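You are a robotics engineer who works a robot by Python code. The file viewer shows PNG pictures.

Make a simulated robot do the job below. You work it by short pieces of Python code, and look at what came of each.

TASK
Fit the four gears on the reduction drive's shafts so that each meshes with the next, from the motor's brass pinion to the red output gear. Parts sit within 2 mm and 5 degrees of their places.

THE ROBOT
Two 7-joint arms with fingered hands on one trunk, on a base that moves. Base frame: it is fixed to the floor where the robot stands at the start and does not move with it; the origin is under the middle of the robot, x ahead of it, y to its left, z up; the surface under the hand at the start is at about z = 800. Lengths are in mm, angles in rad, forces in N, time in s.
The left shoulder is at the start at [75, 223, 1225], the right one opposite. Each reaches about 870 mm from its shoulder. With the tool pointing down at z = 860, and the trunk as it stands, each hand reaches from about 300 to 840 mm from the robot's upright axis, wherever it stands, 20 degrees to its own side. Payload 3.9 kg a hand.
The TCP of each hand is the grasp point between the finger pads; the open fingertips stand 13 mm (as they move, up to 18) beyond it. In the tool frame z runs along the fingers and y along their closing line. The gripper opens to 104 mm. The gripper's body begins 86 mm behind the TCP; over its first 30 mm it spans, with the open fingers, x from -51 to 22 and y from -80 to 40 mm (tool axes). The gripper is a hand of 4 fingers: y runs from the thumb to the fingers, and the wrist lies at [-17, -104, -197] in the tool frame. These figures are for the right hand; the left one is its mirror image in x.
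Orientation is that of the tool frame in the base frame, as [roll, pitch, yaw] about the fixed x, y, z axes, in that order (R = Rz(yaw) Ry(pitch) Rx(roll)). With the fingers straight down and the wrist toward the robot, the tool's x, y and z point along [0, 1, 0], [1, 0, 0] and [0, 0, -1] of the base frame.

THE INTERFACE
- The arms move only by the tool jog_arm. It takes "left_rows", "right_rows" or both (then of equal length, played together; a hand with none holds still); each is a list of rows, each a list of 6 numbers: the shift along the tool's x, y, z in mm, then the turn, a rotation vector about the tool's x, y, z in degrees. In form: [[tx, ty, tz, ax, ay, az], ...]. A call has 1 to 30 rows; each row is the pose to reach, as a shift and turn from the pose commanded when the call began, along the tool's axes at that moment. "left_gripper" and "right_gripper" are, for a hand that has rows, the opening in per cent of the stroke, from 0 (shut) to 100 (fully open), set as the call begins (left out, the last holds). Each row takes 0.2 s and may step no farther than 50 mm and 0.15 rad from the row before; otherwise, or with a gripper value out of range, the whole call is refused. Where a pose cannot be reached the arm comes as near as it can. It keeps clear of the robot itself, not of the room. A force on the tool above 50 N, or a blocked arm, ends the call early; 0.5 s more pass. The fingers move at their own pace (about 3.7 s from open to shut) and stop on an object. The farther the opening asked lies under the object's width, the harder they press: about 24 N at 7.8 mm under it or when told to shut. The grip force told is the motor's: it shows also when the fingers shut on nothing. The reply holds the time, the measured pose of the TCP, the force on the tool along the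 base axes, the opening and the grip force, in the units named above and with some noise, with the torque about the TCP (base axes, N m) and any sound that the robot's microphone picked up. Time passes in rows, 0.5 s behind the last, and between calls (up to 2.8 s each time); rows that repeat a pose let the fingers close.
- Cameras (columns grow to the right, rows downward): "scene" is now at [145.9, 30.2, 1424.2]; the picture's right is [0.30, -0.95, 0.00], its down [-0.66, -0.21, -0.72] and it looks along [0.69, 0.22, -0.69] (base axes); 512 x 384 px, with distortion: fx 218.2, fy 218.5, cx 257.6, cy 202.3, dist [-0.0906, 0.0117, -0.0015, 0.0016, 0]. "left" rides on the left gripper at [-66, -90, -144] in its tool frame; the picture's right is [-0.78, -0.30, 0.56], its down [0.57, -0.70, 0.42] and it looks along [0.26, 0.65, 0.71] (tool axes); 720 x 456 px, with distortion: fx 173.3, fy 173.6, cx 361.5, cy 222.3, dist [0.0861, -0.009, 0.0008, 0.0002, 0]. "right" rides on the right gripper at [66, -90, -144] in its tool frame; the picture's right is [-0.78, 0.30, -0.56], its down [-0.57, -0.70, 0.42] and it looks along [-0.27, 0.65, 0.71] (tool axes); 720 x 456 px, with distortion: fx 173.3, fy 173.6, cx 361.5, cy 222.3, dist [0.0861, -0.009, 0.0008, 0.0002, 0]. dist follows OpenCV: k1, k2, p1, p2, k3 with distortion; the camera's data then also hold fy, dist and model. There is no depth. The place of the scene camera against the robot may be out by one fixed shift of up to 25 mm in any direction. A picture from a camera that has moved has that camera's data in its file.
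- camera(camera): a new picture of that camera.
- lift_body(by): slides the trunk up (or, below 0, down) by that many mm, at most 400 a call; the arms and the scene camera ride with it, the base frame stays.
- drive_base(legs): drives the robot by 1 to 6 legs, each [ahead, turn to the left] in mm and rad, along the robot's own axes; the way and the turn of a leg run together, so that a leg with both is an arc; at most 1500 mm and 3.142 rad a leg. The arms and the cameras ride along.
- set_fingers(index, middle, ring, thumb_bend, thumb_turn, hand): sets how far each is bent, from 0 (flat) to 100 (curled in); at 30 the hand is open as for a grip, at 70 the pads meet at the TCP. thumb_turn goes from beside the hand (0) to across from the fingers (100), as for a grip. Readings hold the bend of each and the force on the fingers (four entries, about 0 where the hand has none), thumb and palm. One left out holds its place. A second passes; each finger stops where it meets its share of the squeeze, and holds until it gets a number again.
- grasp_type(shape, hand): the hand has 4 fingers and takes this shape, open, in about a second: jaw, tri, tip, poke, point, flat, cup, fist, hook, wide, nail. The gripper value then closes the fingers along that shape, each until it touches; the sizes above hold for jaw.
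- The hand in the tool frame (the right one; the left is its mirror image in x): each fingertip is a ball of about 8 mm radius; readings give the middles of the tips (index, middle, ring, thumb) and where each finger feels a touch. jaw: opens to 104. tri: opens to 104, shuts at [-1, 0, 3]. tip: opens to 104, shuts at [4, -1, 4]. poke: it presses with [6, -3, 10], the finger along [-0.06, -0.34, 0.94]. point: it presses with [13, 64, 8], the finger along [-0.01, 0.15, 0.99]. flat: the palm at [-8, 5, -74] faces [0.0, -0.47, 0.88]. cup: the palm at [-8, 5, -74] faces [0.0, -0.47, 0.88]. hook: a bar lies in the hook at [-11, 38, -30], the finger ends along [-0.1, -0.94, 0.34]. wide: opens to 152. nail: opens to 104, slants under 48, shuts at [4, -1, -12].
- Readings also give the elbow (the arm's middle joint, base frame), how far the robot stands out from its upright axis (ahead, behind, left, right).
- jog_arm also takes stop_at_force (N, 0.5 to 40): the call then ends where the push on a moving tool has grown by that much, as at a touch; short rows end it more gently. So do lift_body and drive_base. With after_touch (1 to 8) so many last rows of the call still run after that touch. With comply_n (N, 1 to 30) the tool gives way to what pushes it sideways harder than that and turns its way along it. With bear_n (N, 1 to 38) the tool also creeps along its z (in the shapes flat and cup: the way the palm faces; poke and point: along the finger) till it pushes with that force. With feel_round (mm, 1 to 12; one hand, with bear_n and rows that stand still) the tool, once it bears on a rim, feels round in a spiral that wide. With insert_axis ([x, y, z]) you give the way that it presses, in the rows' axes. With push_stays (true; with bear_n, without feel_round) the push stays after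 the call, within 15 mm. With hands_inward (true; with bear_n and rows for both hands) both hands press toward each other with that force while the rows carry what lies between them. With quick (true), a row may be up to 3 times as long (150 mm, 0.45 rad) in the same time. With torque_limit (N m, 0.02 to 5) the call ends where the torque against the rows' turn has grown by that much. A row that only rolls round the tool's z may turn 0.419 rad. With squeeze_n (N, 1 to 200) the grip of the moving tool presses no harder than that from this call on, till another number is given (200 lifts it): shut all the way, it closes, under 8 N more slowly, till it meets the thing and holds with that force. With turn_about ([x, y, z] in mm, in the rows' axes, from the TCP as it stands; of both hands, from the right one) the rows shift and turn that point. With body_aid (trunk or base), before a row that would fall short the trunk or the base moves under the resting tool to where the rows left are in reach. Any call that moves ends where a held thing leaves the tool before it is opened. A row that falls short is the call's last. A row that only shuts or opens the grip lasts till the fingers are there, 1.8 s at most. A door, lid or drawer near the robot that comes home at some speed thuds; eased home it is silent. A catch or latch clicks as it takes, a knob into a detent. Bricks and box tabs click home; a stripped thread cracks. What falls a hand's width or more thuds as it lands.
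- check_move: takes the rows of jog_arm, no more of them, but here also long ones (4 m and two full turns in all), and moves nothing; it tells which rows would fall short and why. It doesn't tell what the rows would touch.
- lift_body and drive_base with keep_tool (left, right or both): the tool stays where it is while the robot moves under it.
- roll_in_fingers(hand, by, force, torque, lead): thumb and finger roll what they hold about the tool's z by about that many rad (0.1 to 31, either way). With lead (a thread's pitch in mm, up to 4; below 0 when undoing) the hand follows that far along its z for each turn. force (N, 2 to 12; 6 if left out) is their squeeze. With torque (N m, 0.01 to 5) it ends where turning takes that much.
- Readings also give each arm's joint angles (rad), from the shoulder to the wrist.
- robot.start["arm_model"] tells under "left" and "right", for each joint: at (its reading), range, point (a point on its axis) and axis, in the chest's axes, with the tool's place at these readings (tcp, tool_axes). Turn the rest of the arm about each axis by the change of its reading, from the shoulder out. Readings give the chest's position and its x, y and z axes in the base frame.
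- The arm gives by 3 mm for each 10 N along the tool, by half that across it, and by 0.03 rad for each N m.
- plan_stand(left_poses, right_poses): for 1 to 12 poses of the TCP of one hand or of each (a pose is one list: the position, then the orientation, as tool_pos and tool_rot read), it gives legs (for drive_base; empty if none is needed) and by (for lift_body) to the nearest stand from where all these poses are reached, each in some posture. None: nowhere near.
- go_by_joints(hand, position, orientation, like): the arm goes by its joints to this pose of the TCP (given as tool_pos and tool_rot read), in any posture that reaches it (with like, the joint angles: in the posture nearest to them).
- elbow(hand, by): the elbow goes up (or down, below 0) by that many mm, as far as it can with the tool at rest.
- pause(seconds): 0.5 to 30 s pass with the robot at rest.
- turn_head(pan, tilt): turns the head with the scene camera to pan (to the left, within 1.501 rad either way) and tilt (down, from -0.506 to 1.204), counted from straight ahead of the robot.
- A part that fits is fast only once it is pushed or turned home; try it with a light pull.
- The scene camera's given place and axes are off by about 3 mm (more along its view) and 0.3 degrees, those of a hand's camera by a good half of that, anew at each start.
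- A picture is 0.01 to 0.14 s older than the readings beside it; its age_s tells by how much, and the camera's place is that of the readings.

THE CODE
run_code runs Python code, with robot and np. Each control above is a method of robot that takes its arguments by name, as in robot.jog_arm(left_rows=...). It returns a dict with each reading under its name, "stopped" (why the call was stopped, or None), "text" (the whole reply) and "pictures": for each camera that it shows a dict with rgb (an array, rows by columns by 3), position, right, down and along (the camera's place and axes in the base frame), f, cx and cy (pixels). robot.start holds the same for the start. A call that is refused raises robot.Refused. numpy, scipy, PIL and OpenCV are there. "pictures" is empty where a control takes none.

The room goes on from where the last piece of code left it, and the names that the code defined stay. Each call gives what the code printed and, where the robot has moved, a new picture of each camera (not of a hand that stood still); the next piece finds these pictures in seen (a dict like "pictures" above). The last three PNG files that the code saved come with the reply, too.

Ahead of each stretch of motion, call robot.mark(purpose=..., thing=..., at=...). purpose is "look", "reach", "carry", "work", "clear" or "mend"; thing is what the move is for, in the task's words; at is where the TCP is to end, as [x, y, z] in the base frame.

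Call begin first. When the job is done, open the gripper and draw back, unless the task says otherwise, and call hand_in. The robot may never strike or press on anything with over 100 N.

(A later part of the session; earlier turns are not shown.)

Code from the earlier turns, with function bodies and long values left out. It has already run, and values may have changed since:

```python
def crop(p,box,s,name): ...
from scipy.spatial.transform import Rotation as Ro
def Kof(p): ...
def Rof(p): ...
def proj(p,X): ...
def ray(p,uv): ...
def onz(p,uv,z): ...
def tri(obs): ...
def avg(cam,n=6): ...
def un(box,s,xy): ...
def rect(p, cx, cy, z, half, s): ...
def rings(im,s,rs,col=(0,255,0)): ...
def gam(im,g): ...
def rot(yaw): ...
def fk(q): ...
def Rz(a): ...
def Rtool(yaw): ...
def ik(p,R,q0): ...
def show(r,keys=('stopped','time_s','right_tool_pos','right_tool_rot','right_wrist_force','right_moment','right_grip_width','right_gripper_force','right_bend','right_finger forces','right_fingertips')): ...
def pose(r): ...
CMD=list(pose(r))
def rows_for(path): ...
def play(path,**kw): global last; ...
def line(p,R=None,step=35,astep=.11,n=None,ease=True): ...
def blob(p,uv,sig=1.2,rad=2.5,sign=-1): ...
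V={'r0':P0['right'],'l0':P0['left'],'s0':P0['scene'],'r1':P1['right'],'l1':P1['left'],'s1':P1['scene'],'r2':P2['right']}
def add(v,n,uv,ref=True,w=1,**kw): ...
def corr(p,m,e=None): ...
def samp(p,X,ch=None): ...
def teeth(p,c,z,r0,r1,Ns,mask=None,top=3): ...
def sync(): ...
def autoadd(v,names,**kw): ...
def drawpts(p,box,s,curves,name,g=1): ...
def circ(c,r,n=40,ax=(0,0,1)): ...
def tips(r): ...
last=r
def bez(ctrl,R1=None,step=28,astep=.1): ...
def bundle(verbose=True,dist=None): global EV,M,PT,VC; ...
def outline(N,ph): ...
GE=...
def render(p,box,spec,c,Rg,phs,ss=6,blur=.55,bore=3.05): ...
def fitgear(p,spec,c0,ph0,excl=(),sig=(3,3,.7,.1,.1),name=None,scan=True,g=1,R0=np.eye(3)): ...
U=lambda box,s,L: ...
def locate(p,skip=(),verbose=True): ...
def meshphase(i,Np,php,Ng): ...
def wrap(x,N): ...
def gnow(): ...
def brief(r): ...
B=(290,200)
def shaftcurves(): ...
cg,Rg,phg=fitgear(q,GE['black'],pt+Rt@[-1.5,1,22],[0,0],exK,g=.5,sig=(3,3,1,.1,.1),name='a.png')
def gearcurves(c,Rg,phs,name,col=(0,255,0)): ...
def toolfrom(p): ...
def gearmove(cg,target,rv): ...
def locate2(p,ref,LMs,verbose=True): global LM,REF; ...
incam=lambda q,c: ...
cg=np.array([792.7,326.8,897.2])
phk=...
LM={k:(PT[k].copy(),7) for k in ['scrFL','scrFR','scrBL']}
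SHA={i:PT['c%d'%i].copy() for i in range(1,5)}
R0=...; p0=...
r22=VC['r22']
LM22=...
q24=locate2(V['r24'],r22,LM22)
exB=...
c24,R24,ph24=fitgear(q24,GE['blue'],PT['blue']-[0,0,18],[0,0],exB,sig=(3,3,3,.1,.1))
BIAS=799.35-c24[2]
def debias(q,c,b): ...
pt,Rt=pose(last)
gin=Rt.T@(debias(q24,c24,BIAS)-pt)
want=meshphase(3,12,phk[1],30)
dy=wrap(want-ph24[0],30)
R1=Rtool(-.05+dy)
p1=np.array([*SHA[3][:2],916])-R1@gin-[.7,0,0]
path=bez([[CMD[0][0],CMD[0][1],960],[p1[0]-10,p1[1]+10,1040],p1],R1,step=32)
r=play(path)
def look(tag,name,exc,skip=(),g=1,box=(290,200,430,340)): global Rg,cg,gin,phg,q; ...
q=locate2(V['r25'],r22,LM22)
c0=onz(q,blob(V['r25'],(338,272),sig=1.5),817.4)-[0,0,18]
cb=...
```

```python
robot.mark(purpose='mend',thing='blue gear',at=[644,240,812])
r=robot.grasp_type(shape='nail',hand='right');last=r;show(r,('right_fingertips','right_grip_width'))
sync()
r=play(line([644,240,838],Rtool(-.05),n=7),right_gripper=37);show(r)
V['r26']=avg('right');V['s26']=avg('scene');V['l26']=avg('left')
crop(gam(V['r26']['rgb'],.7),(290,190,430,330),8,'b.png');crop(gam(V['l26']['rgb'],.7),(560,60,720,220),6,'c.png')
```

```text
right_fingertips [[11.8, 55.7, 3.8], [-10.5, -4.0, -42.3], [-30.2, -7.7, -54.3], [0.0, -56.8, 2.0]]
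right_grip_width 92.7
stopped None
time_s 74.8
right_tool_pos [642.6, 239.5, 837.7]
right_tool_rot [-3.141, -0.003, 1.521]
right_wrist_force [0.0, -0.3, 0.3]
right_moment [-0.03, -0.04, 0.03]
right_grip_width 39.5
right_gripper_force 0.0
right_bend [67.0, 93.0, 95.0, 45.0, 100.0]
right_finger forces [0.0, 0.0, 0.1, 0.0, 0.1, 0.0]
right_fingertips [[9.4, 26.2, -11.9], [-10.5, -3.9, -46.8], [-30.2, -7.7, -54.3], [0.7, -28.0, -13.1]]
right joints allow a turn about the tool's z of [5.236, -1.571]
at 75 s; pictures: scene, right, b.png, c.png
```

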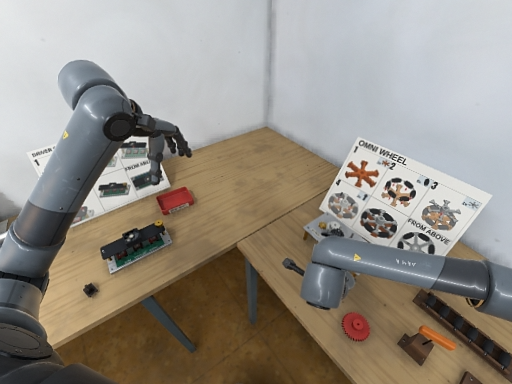

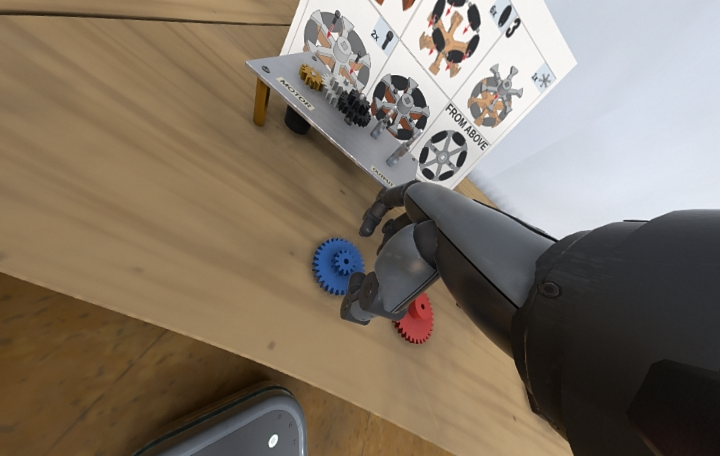

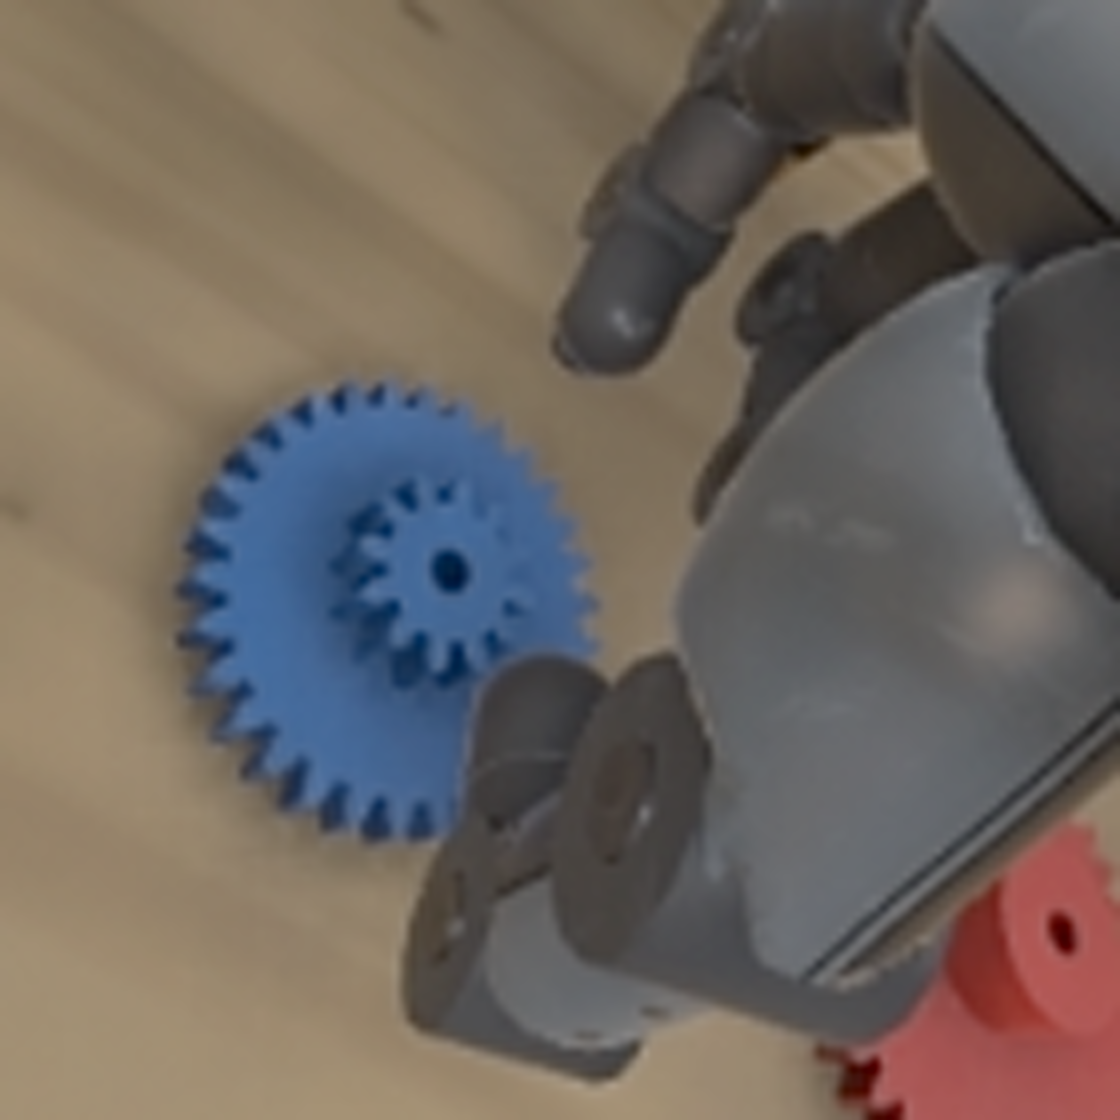

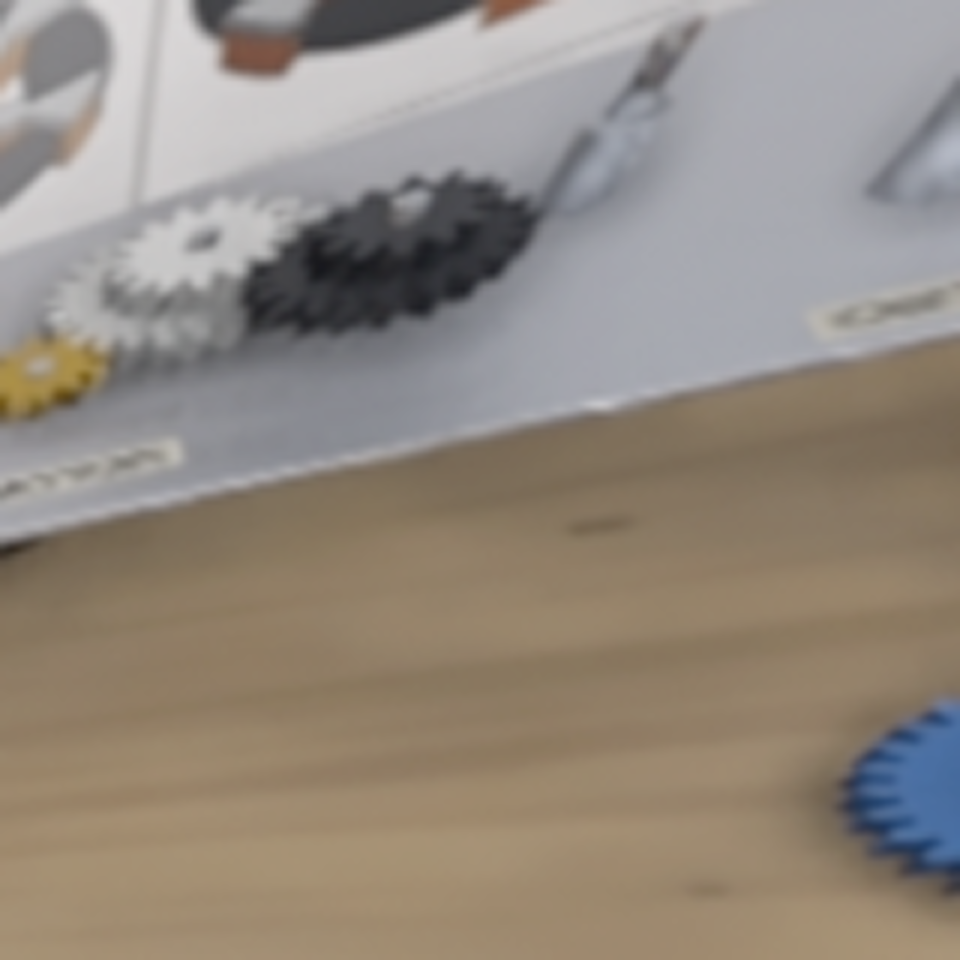

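```python
R1=Rtool(.28);p1=np.array([643.8,244.0,0])-R1@[4.6,-.7,0]
path=line([p1[0],p1[1],818],R1,n=5)
r=play(path);show(r,('right_tool_pos','right_wrist_force'));print(p1)
r=play(line([p1[0],p1[1],802],R1,n=6,ease=False),stop_at_force=2.5);show(r)
V['r27']=avg('right')
crop(gam(V['r27']['rgb'],.7),(290,190,430,330),8,'b.png')
```

```text
right_tool_pos [644.2, 240.2, 816.8]
right_wrist_force [-0.9, 0.4, 0.4]
right joints allow a turn about the tool's z of [5.585, -2.793]
[645.74 239.77   0.  ]
stopped stopped in row 6 (right hand): the force on the tool changed by as much as was asked; the commanded pose now lies on the row's line, as far along as the tool got
time_s 78.1
right_tool_pos [646.6, 240.9, 804.2]
right_tool_rot [3.14, 0.001, 1.853]
right_wrist_force [0.0, 0.1, 2.4]
right_moment [0.05, -0.06, 0.03]
right_grip_width 38.2
right_gripper_force 0.1
right_bend [67.0, 93.0, 95.0, 45.0, 100.0]
right_finger forces [2.2, 0.0, 0.0, 0.0, 0.0, 0.1]
right_fingertips [[9.4, 26.2, -11.9], [-10.5, -3.9, -46.8], [-30.2, -7.7, -54.3], [0.7, -28.0, -13.1]]
right_touch [[13.2, 21.0, -4.2], None, None, None]
right joints allow a turn about the tool's z of [5.585, -2.618]
stopped in row 6 (right hand) the force on the tool changed by as much as was asked; the commanded pose now lies on the row's line, as far along as the tool got
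at 78 s; pictures: scene, right, b.png
```

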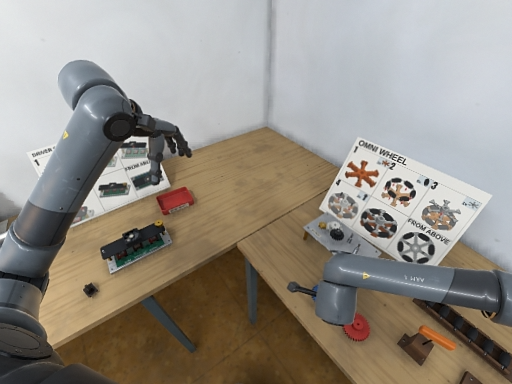

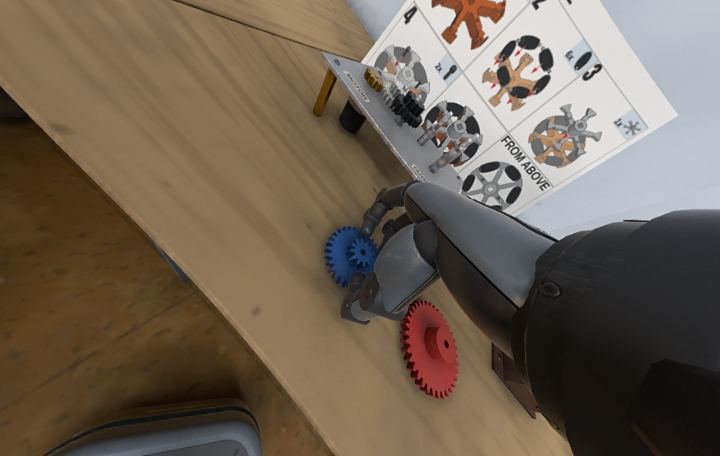

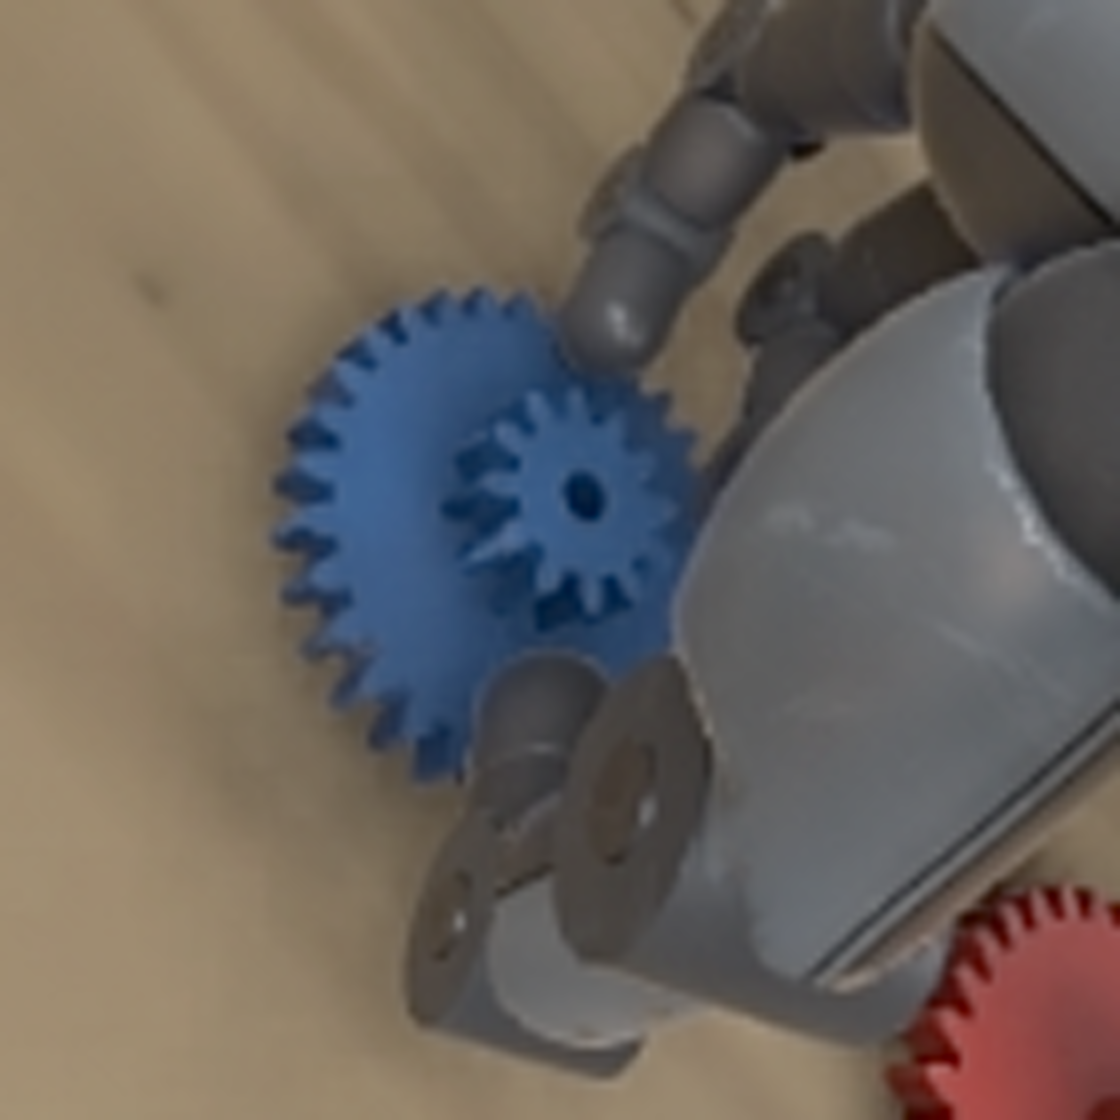

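```python
p0,R0=CMD
r=play([(p0,R0)]*6,right_gripper=0,squeeze_n=7,bear_n=3);show(r)
V['r28']=avg('right')
crop(gam(V['r28']['rgb'],.7),(290,190,430,330),8,'b.png')
```

```text
stopped None
time_s 80.7
right_tool_pos [646.2, 241.1, 803.8]
right_tool_rot [3.14, 0.003, 1.853]
right_wrist_force [0.0, -0.1, 2.3]
right_moment [0.01, 0.01, -0.02]
right_grip_width 22.4
right_gripper_force 7.3
right_bend [72.0, 100.0, 100.0, 50.0, 100.0]
right_finger forces [8.1, 0.1, 0.0, 0.0, 8.4, 0.0]
right_fingertips [[9.0, 17.5, -12.1], [-11.2, -2.6, -57.3], [-30.3, -4.9, -64.6], [0.9, -20.6, -13.3]]
left_mean force [0.15, 0.07, -0.09]
right_mean force [0.07, 0.16, 2.39]
right_touch [[6.1, 13.6, -7.9], None, None, [0.9, -13.9, -12.1]]
right joints allow a turn about the tool's z of [5.585, -2.618]
at 81 s; pictures: scene, right, b.png
```

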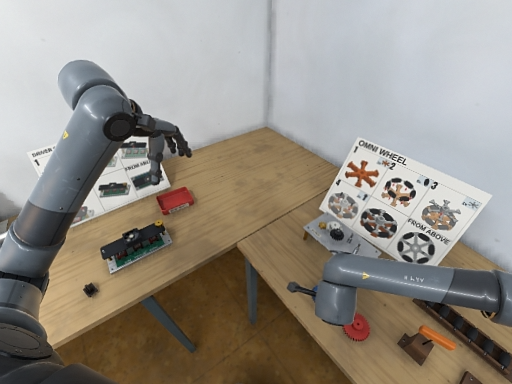

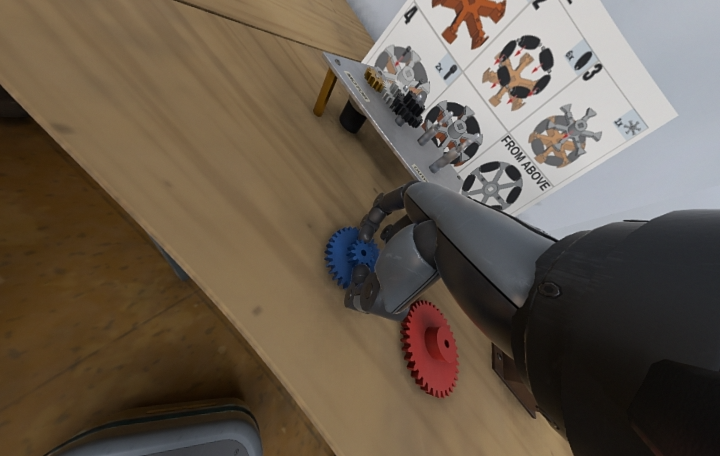

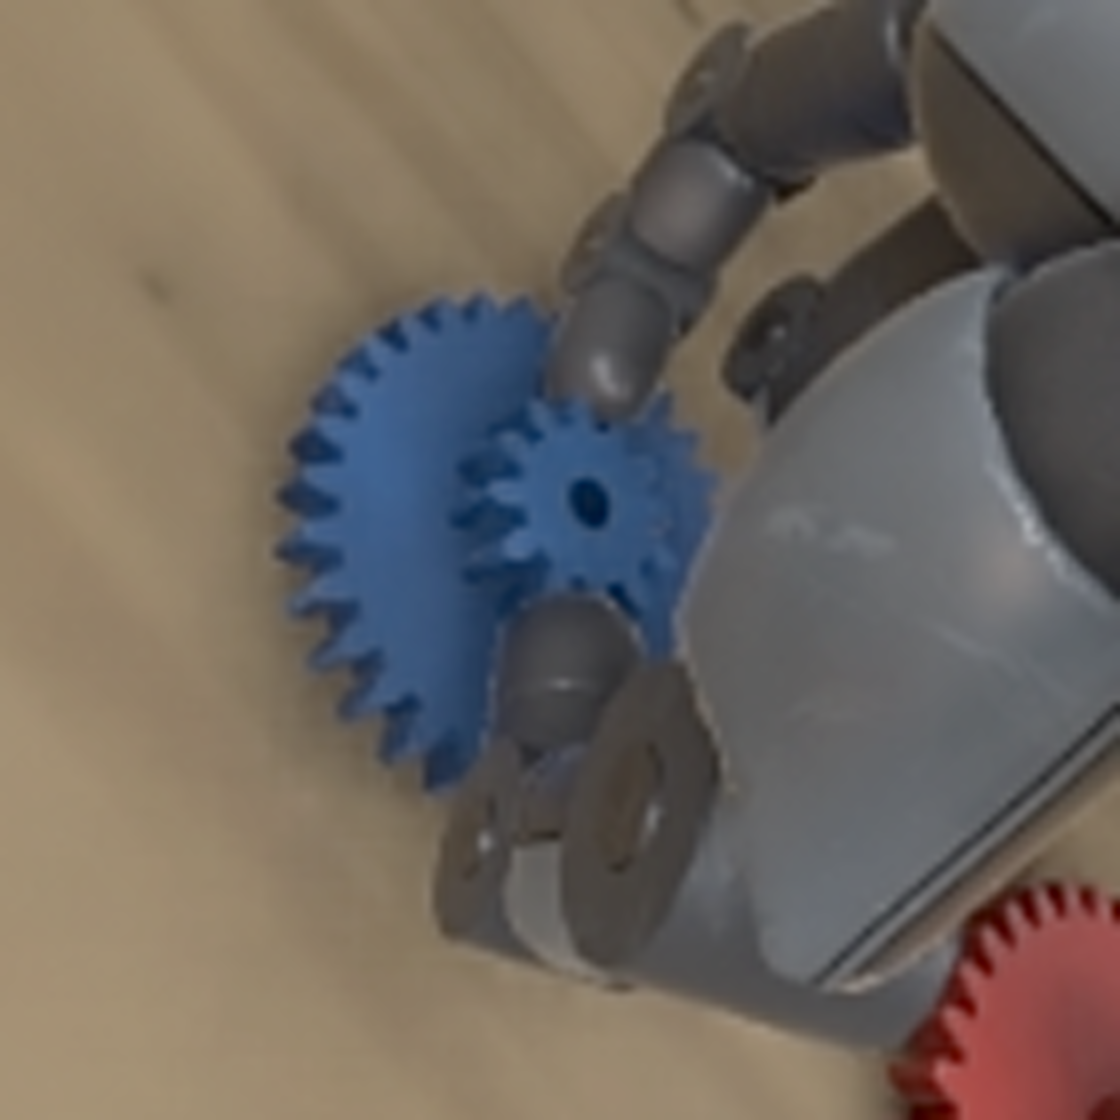

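```python
B3=(290,190)
exB=[U(B3,8,[(455,810),(485,720),(490,640),(530,595),(590,585),(640,625),(665,640),(680,570),(720,490),(700,420),(660,385),(620,420),(570,400),(540,390),(555,310),(555,200),(900,200),(900,1000),(455,1000)])]
q28=locate2(V['r28'],r22,LM22)
c28,R28,ph28=fitgear(q28,GE['blue'],cb,[0,0],exB,sig=(3,3,3,.1,.1))
BIAS=799.35-c28[2];print('bias',BIAS)
pt,Rt=pose(last);gin=Rt.T@(debias(q28,c28,BIAS)-pt);print(gin, np.linalg.norm(incam(q28,debias(q28,c28,BIAS))))
robot.mark(purpose='carry',thing='blue gear',at=[814,284,889])
p0,R0=CMD
r=play([(p0+[0,0,z],R0) for z in (4,11,19,27)]);show(r)
V['r29']=avg('right');q=locate2(V['r29'],r22,LM22,False)
cg,Rg,phg=fitgear(q,GE['blue'],gnow(),[0,0],exB,sig=(3,3,3,.2,.2),name='a.png');print(incam(q,cg),incam(q28,c28))
crop(gam(V['r29']['rgb'],.7),(290,190,430,330),8,'b.png')
```

```text
loc [-0.48  1.08  0.29  0.4  -1.63  0.71] {'scrFL': (0.92, [-0.125, 0.25]), 'scrBR': (0.96, [-0.125, 0.375]), 'motor': (0.9, [-0.375, 0.25]), 'k3': (0.88, [0.5, -0.375]), 'k4': (0.99, [0.125, -0.0]), 'red': (0.97, [-0.375, -0.0]), 'pin': (0.81, [-0.25, -0.625])}
[30, 12] rms 5.04 bottom [643.72 242.93 798.02] tilt deg [ 0.06 -0.05] +- [0.19 0.25] phase [ 7.18 12.97] sd [0.14 0.06 0.17]
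bias 1.331644936653106
[ 3.02 -2.68  4.44] 180.8190292638647
stopped None
time_s 82.0
right_tool_pos [646.9, 238.7, 828.2]
right_tool_rot [3.14, 0.003, 1.853]
right_wrist_force [0.6, -0.3, -0.7]
right_moment [-0.03, -0.04, 0.0]
right_grip_width 21.9
right_gripper_force 7.1
right_bend [72.0, 100.0, 100.0, 50.0, 100.0]
right_finger forces [6.5, 0.1, 0.1, 0.0, 7.0, 0.0]
right_fingertips [[9.0, 17.5, -12.1], [-11.2, -2.6, -57.3], [-30.3, -4.9, -64.6], [0.9, -20.6, -13.3]]
right_touch [[5.3, 12.1, -9.2], None, None, [0.7, -14.2, -12.1]]
right joints allow a turn about the tool's z of [5.585, -2.793]
[30, 12] rms 5.02 bottom [643.42 241.24 823.96] tilt deg [-0.4   0.89] +- [0.17 0.22] phase [ 8.19 14.05] sd [0.13 0.06 0.16]
[ -8.39  36.61 178.06] [ -8.53  36.29 178.62]
at 82 s; pictures: scene, right, a.png, b.png
```

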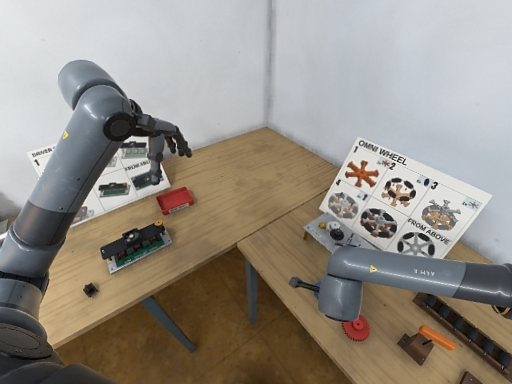

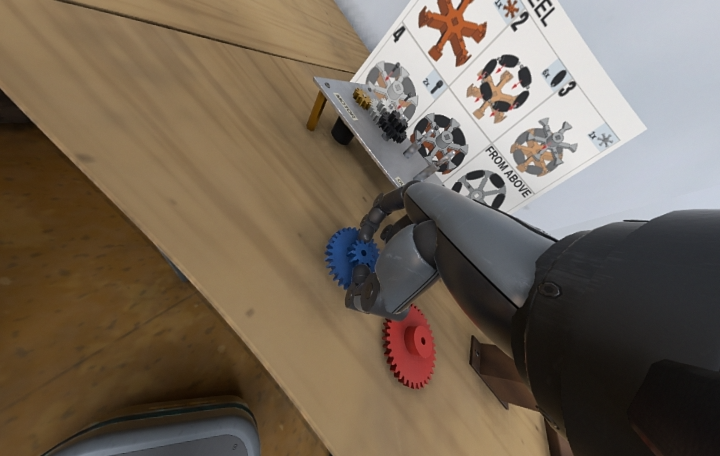

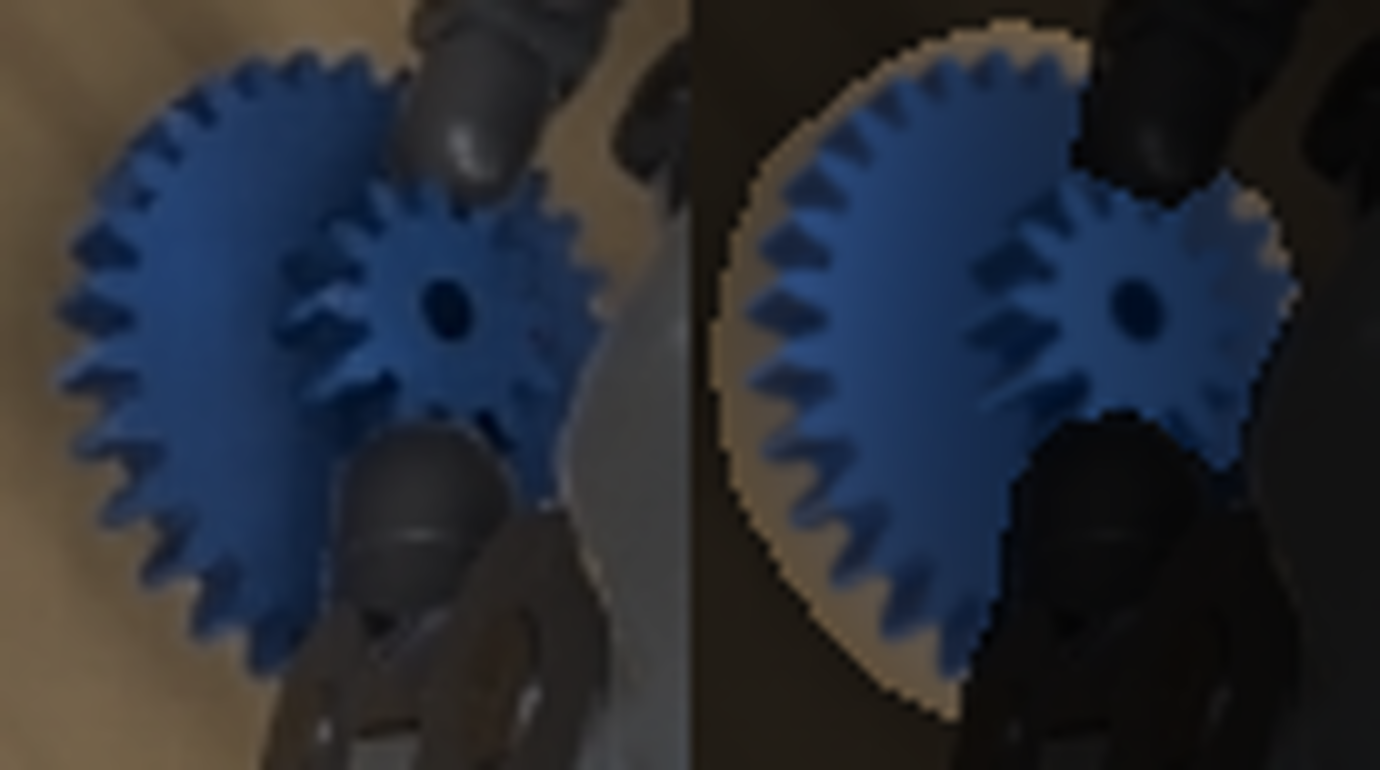

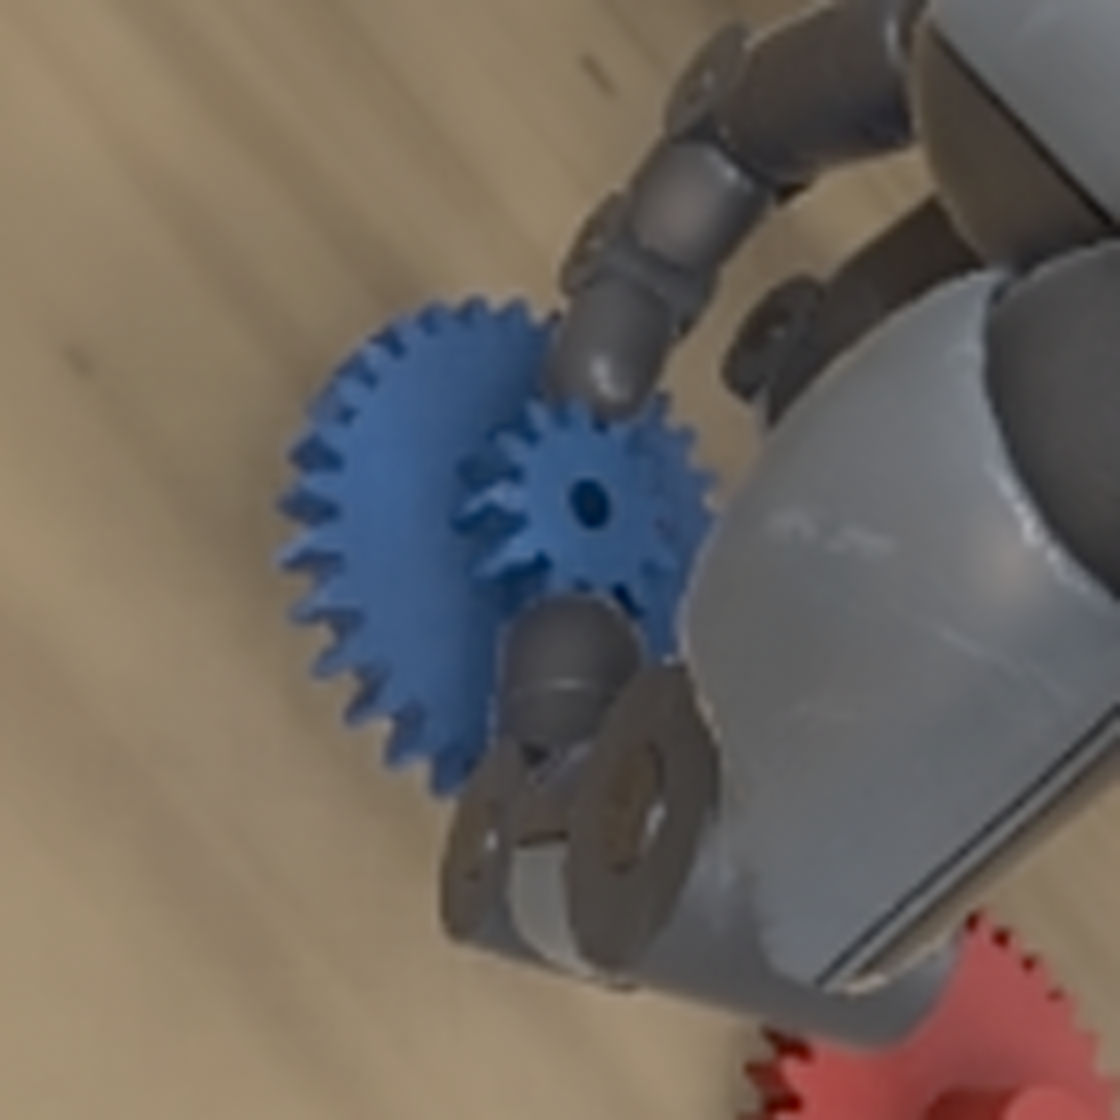

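```python
BIAS=1.1
dy=wrap(want-phg[0],30)-2*np.pi/30;print(np.degrees(dy))
R1=Ro.from_rotvec([.005,-.012,0]).as_matrix()@Rz(dy)@CMD[1];p1=np.array([*SHA[3][:2],915])-R1@gin-[.5,0,0]
path=bez([[CMD[0][0]+5,CMD[0][1]+5,950],[p1[0]-10,p1[1]+15,1020],p1],R1,step=26)
G_=np.array([p+R@gin for p,R in path]);print(np.c_[G_,np.linalg.norm(G_[:,:2]-SHA[4][:2],axis=1)])
r=play(path);brief(r);print(r.get('right_touch'))
look('r30','blue',exB,box=(290,190,430,330));print(SHA[3],np.degrees(want))
```

```text
-13.475759827405813
[[643.24 243.58 833.05 140.76]
 [644.65 244.35 843.95 139.32]
 [647.82 245.81 858.23 136.08]
 [653.59 248.22 874.88 130.25]
 [662.44 251.66 892.77 121.36]
 [674.57 256.12 910.71 109.35]
 [689.8  261.44 927.58  94.57]
 [707.72 267.39 942.34  77.81]
 [727.72 273.64 953.99  60.46]
 [749.   279.8  961.36  45.13]
 [770.34 285.24 962.94  36.73]
 [789.27 289.02 957.18  38.34]
 [802.28 290.33 945.29  43.4 ]
 [808.89 289.8  932.21  46.14]
 [811.59 288.65 921.6   46.74]
 [812.49 287.73 915.    46.55]]
gear [813.95 287.62 912.24] rot [3.128, -0.003, 1.614] F [0.6, 0.3, 0.0] M [0.0, 0.02, 0.0] fing [6.3, 0.0, 0.0, 0.0, 7.1, 0.1] None {}
[[6.8, 12.5, -8.8], None, None, [0.2, -14.0, -12.3]]
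loc [ 0.46  0.77 -0.11  0.38 -1.14 -1.73] {'scrFL': (0.96, [-0.0, -0.0]), 'scrFR': (0.98, [-0.0, -0.0]), 'scrBL': (0.94, [-0.125, -0.0]), 'pin': (0.98, [-0.0, -0.0]), 'motor': (0.97, [-0.0, -0.0]), 'output': (0.9, [-0.0, -0.0])}
[30, 12] rms 10.51 bottom [815.09 285.88 911.25] tilt deg [-0.03 -0.25] +- [0.25 0.23] phase [ 6.71 -0.26] sd [0.16 0.1  0.22]
GEAR [814.4  286.31 912.35] range 180.70295684609755 tool [816.7 284.7 916.7] gin [ 1.69 -2.29  4.32]
[812.99 287.73 884.48] 6.717453467894223
at 86 s; pictures: scene, right, a.png, b.png
```

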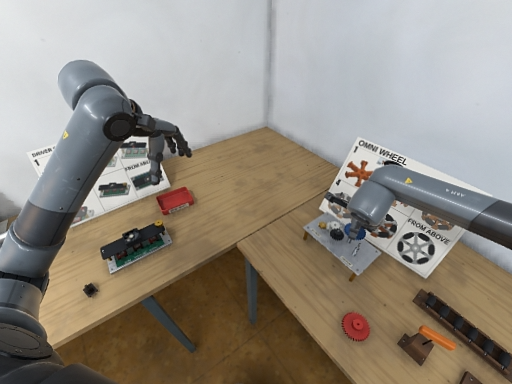

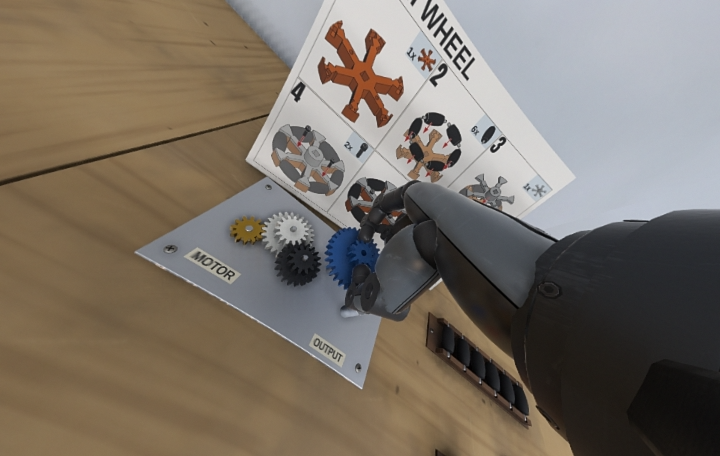

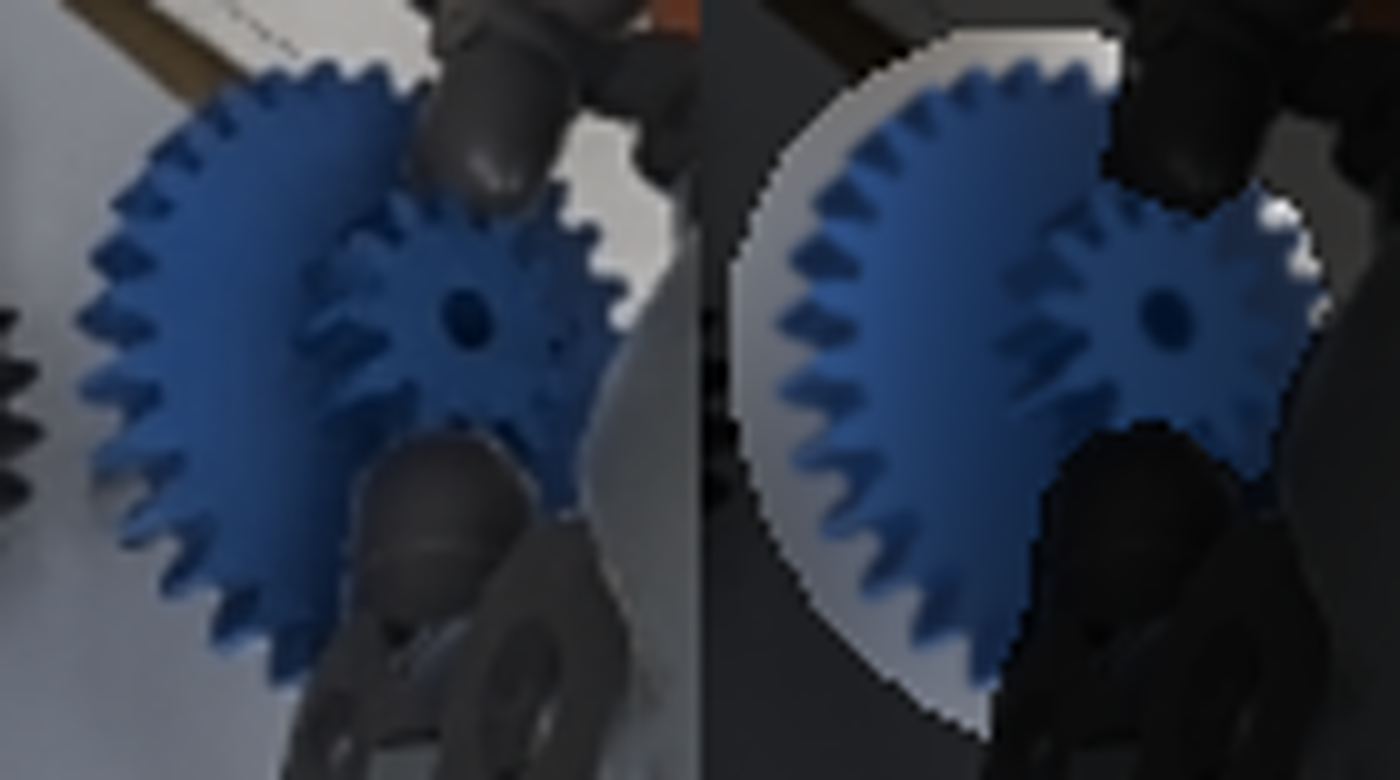

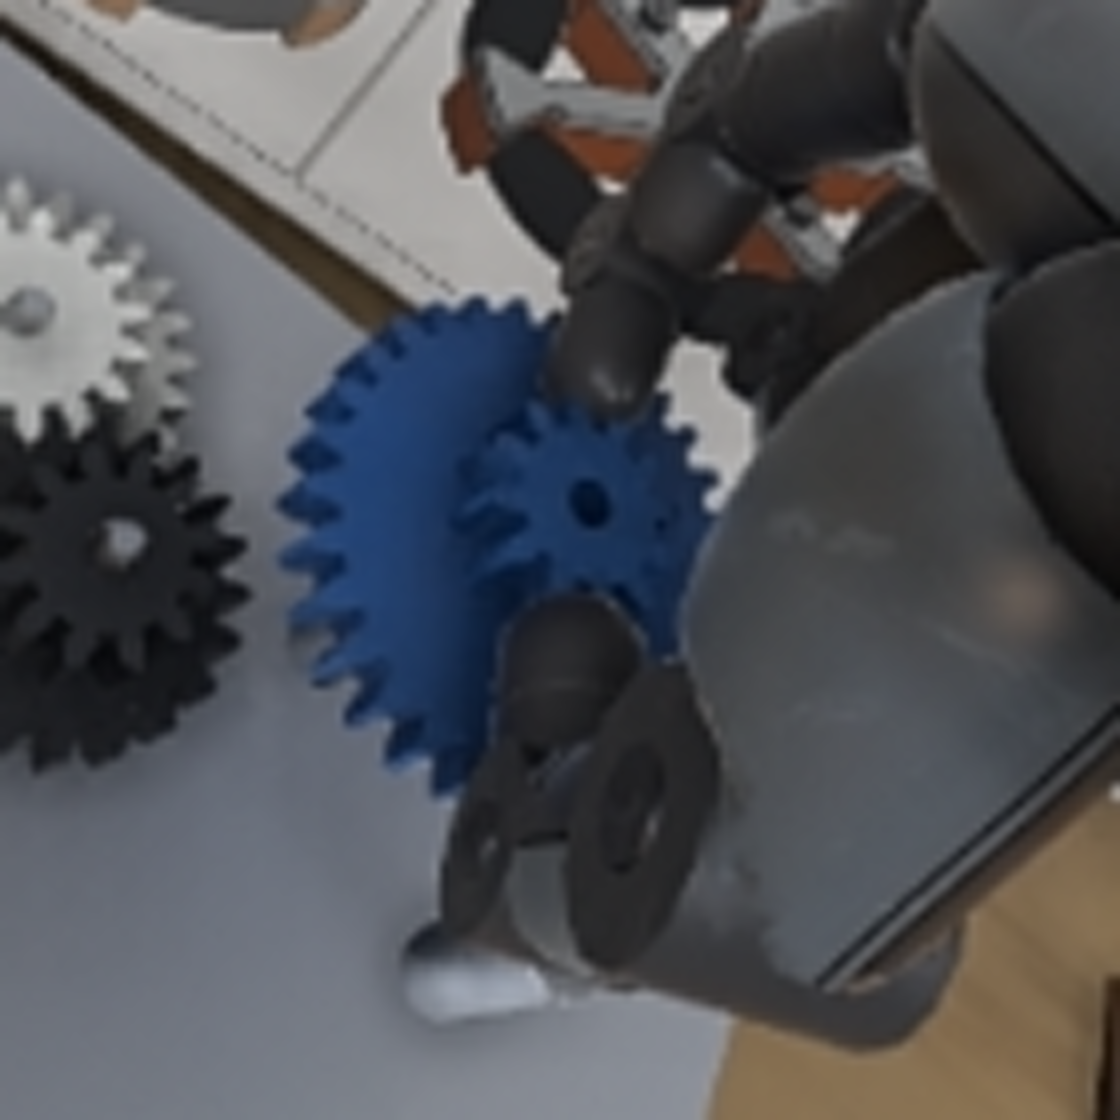

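```python
robot.mark(purpose='work',thing='blue gear',at=[815,286,889])
p,R=gearmove(cg,cg+[-.6,1.3,-3],[0,0,0])
r=play([(p-[0,0,z],R) for z in (0,1.2,2.4,3.6,4.8,6,7.5,9,11)],stop_at_force=2.2);brief(r)
look('r31','blue',exB,box=(290,190,430,330))
```

```text
gear [813.7  287.01 897.85] rot [3.128, -0.003, 1.614] F [0.2, 0.0, -0.4] M [-0.01, -0.01, 0.03] fing [6.7, 0.1, 0.1, 0.1, 7.7, 0.0] None {}
loc [ 0.89  1.11 -0.13 -1.4  -0.68 -2.09] {'scrFL': (0.95, [-0.0, -0.0]), 'scrFR': (0.98, [-0.0, -0.125]), 'scrBL': (0.95, [-0.125, -0.125]), 'pin': (0.98, [-0.0, -0.0]), 'motor': (0.96, [0.125, -0.0]), 'output': (0.9, [0.125, -0.0])}
[30, 12] rms 9.83 bottom [814.23 287.48 898.27] tilt deg [-1.34 -0.45] +- [0.27 0.28] phase [7.33 1.31] sd [0.17 0.09 0.22]
GEAR [813.54 287.91 899.37] range 181.5216264586522 tool [816.  285.4 902.2] gin [ 2.61 -2.39  2.8 ]
at 88 s; pictures: scene, right, a.png, b.png
```

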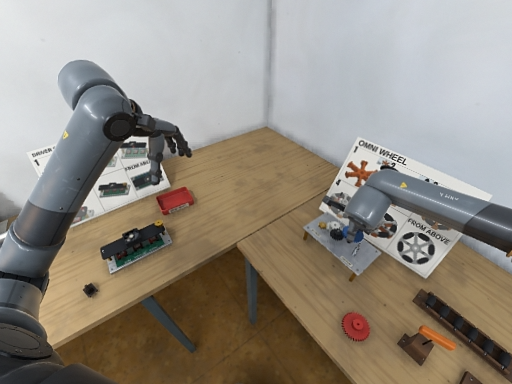

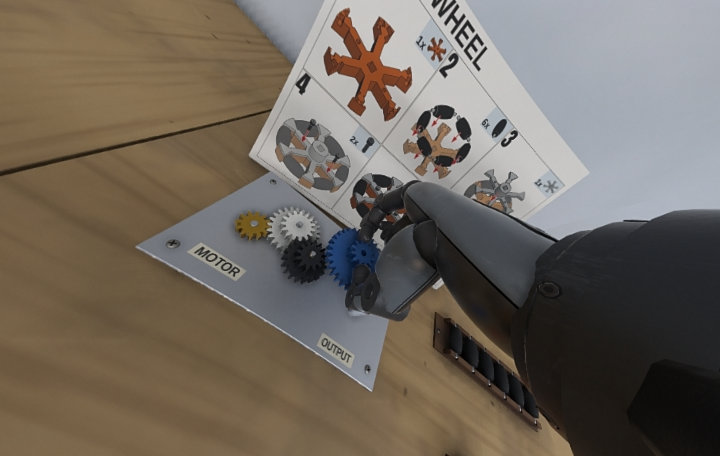

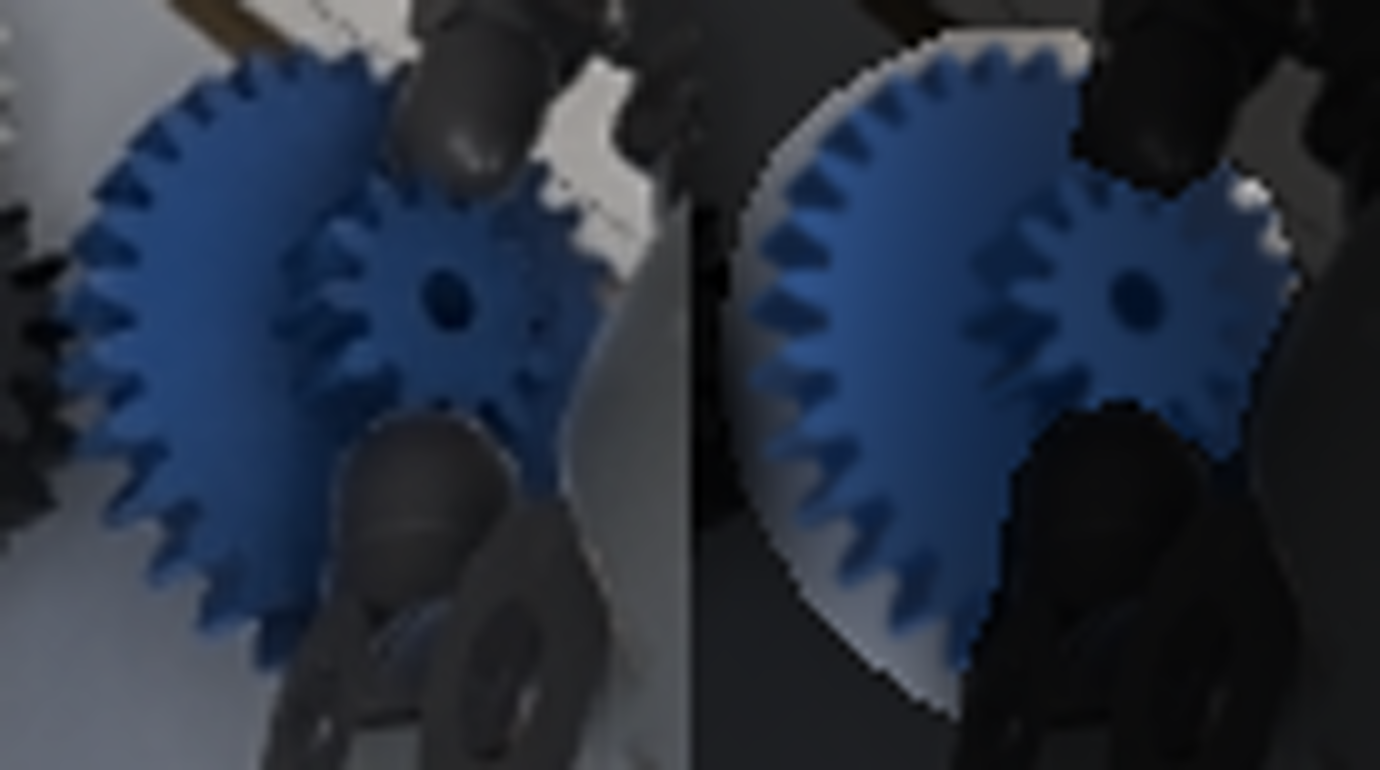

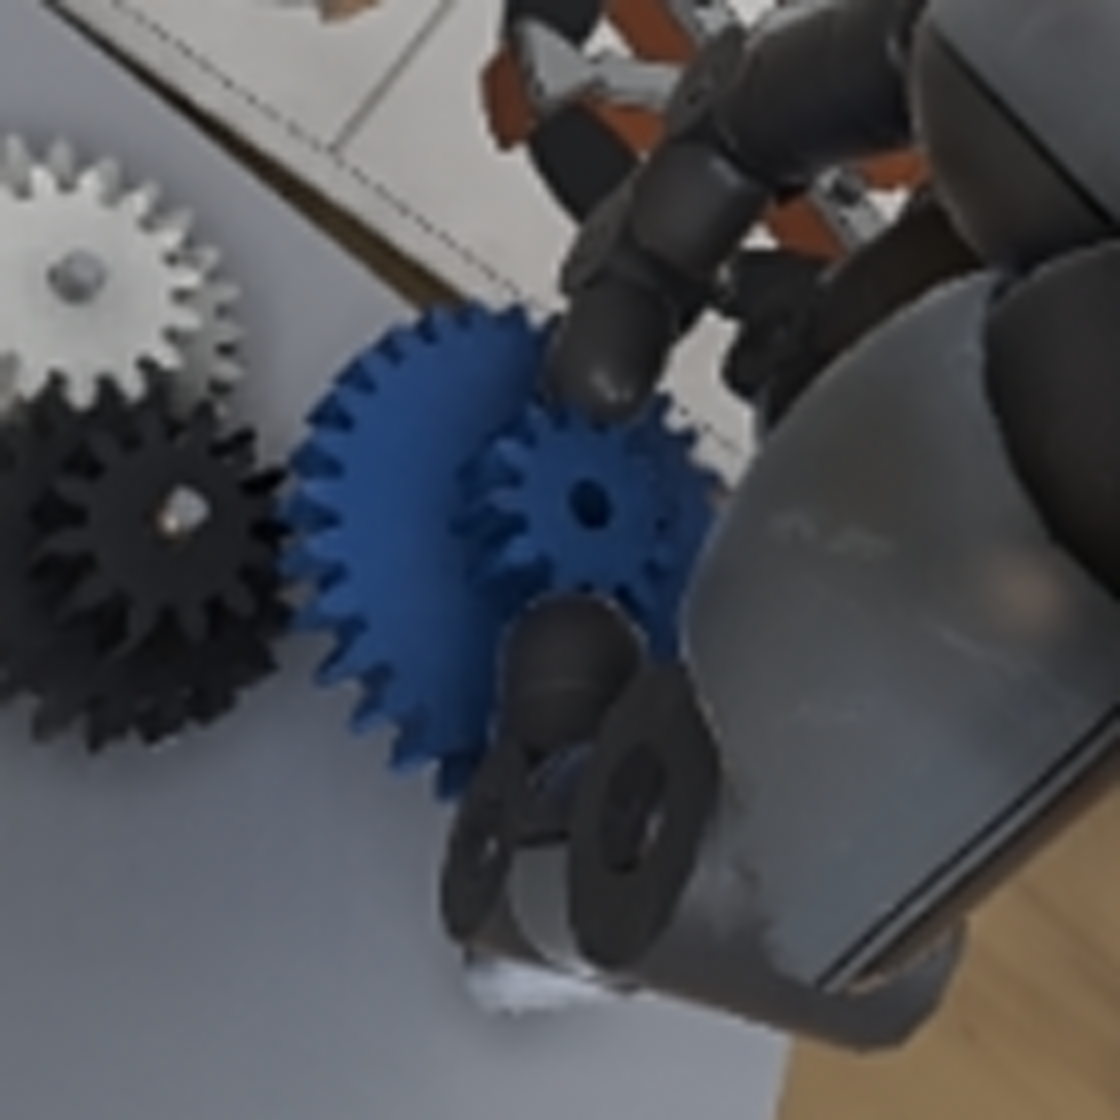

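```python
p,R=gearmove(cg,cg+[0,-.3,-3],[0,0,np.radians(-.4)])
r=play([(p-[0,0,z],R) for z in (0,2.5,5,7.5,10,12,13.5,15)],stop_at_force=4.5);brief(r);print(r.get('right_touch'))
look('r32','blue',exB,box=(290,190,430,330))
```

```text
gear [813.25 286.33 885.07] rot [3.127, -0.004, 1.608] F [-0.1, -0.3, 0.5] M [0.02, 0.01, 0.02] fing [7.9, 0.0, 0.0, 0.1, 9.7, 0.1] stopped in row 8 (right hand): the force on the tool changed by as much as was asked; the commanded pose now lies on the row's line, as far along as the tool got {}
[[5.9, 11.6, -8.9], None, None, [2.2, -14.8, -11.4]]
loc [ 0.32  0.99  0.49 -0.12 -0.74 -1.17] {'scrFL': (0.94, [-0.0, -0.0]), 'scrFR': (0.98, [-0.125, -0.0]), 'scrBL': (0.9, [-0.125, -0.0]), 'pin': (0.98, [-0.0, -0.0]), 'motor': (0.96, [-0.0, -0.0]), 'output': (0.89, [-0.0, -0.0])}
[30, 12] rms 8.30 bottom [814.42 287.05 883.24] tilt deg [ 0.31 -0.16] +- [0.24 0.33] phase [ 5.38 29.16] sd [0.18 0.09 0.23]
GEAR [813.73 287.48 884.34] range 181.7580730331831 tool [815.7 283.8 887.9] gin [ 3.73 -1.88  3.54]
at 90 s; pictures: scene, right, a.png, b.png
```

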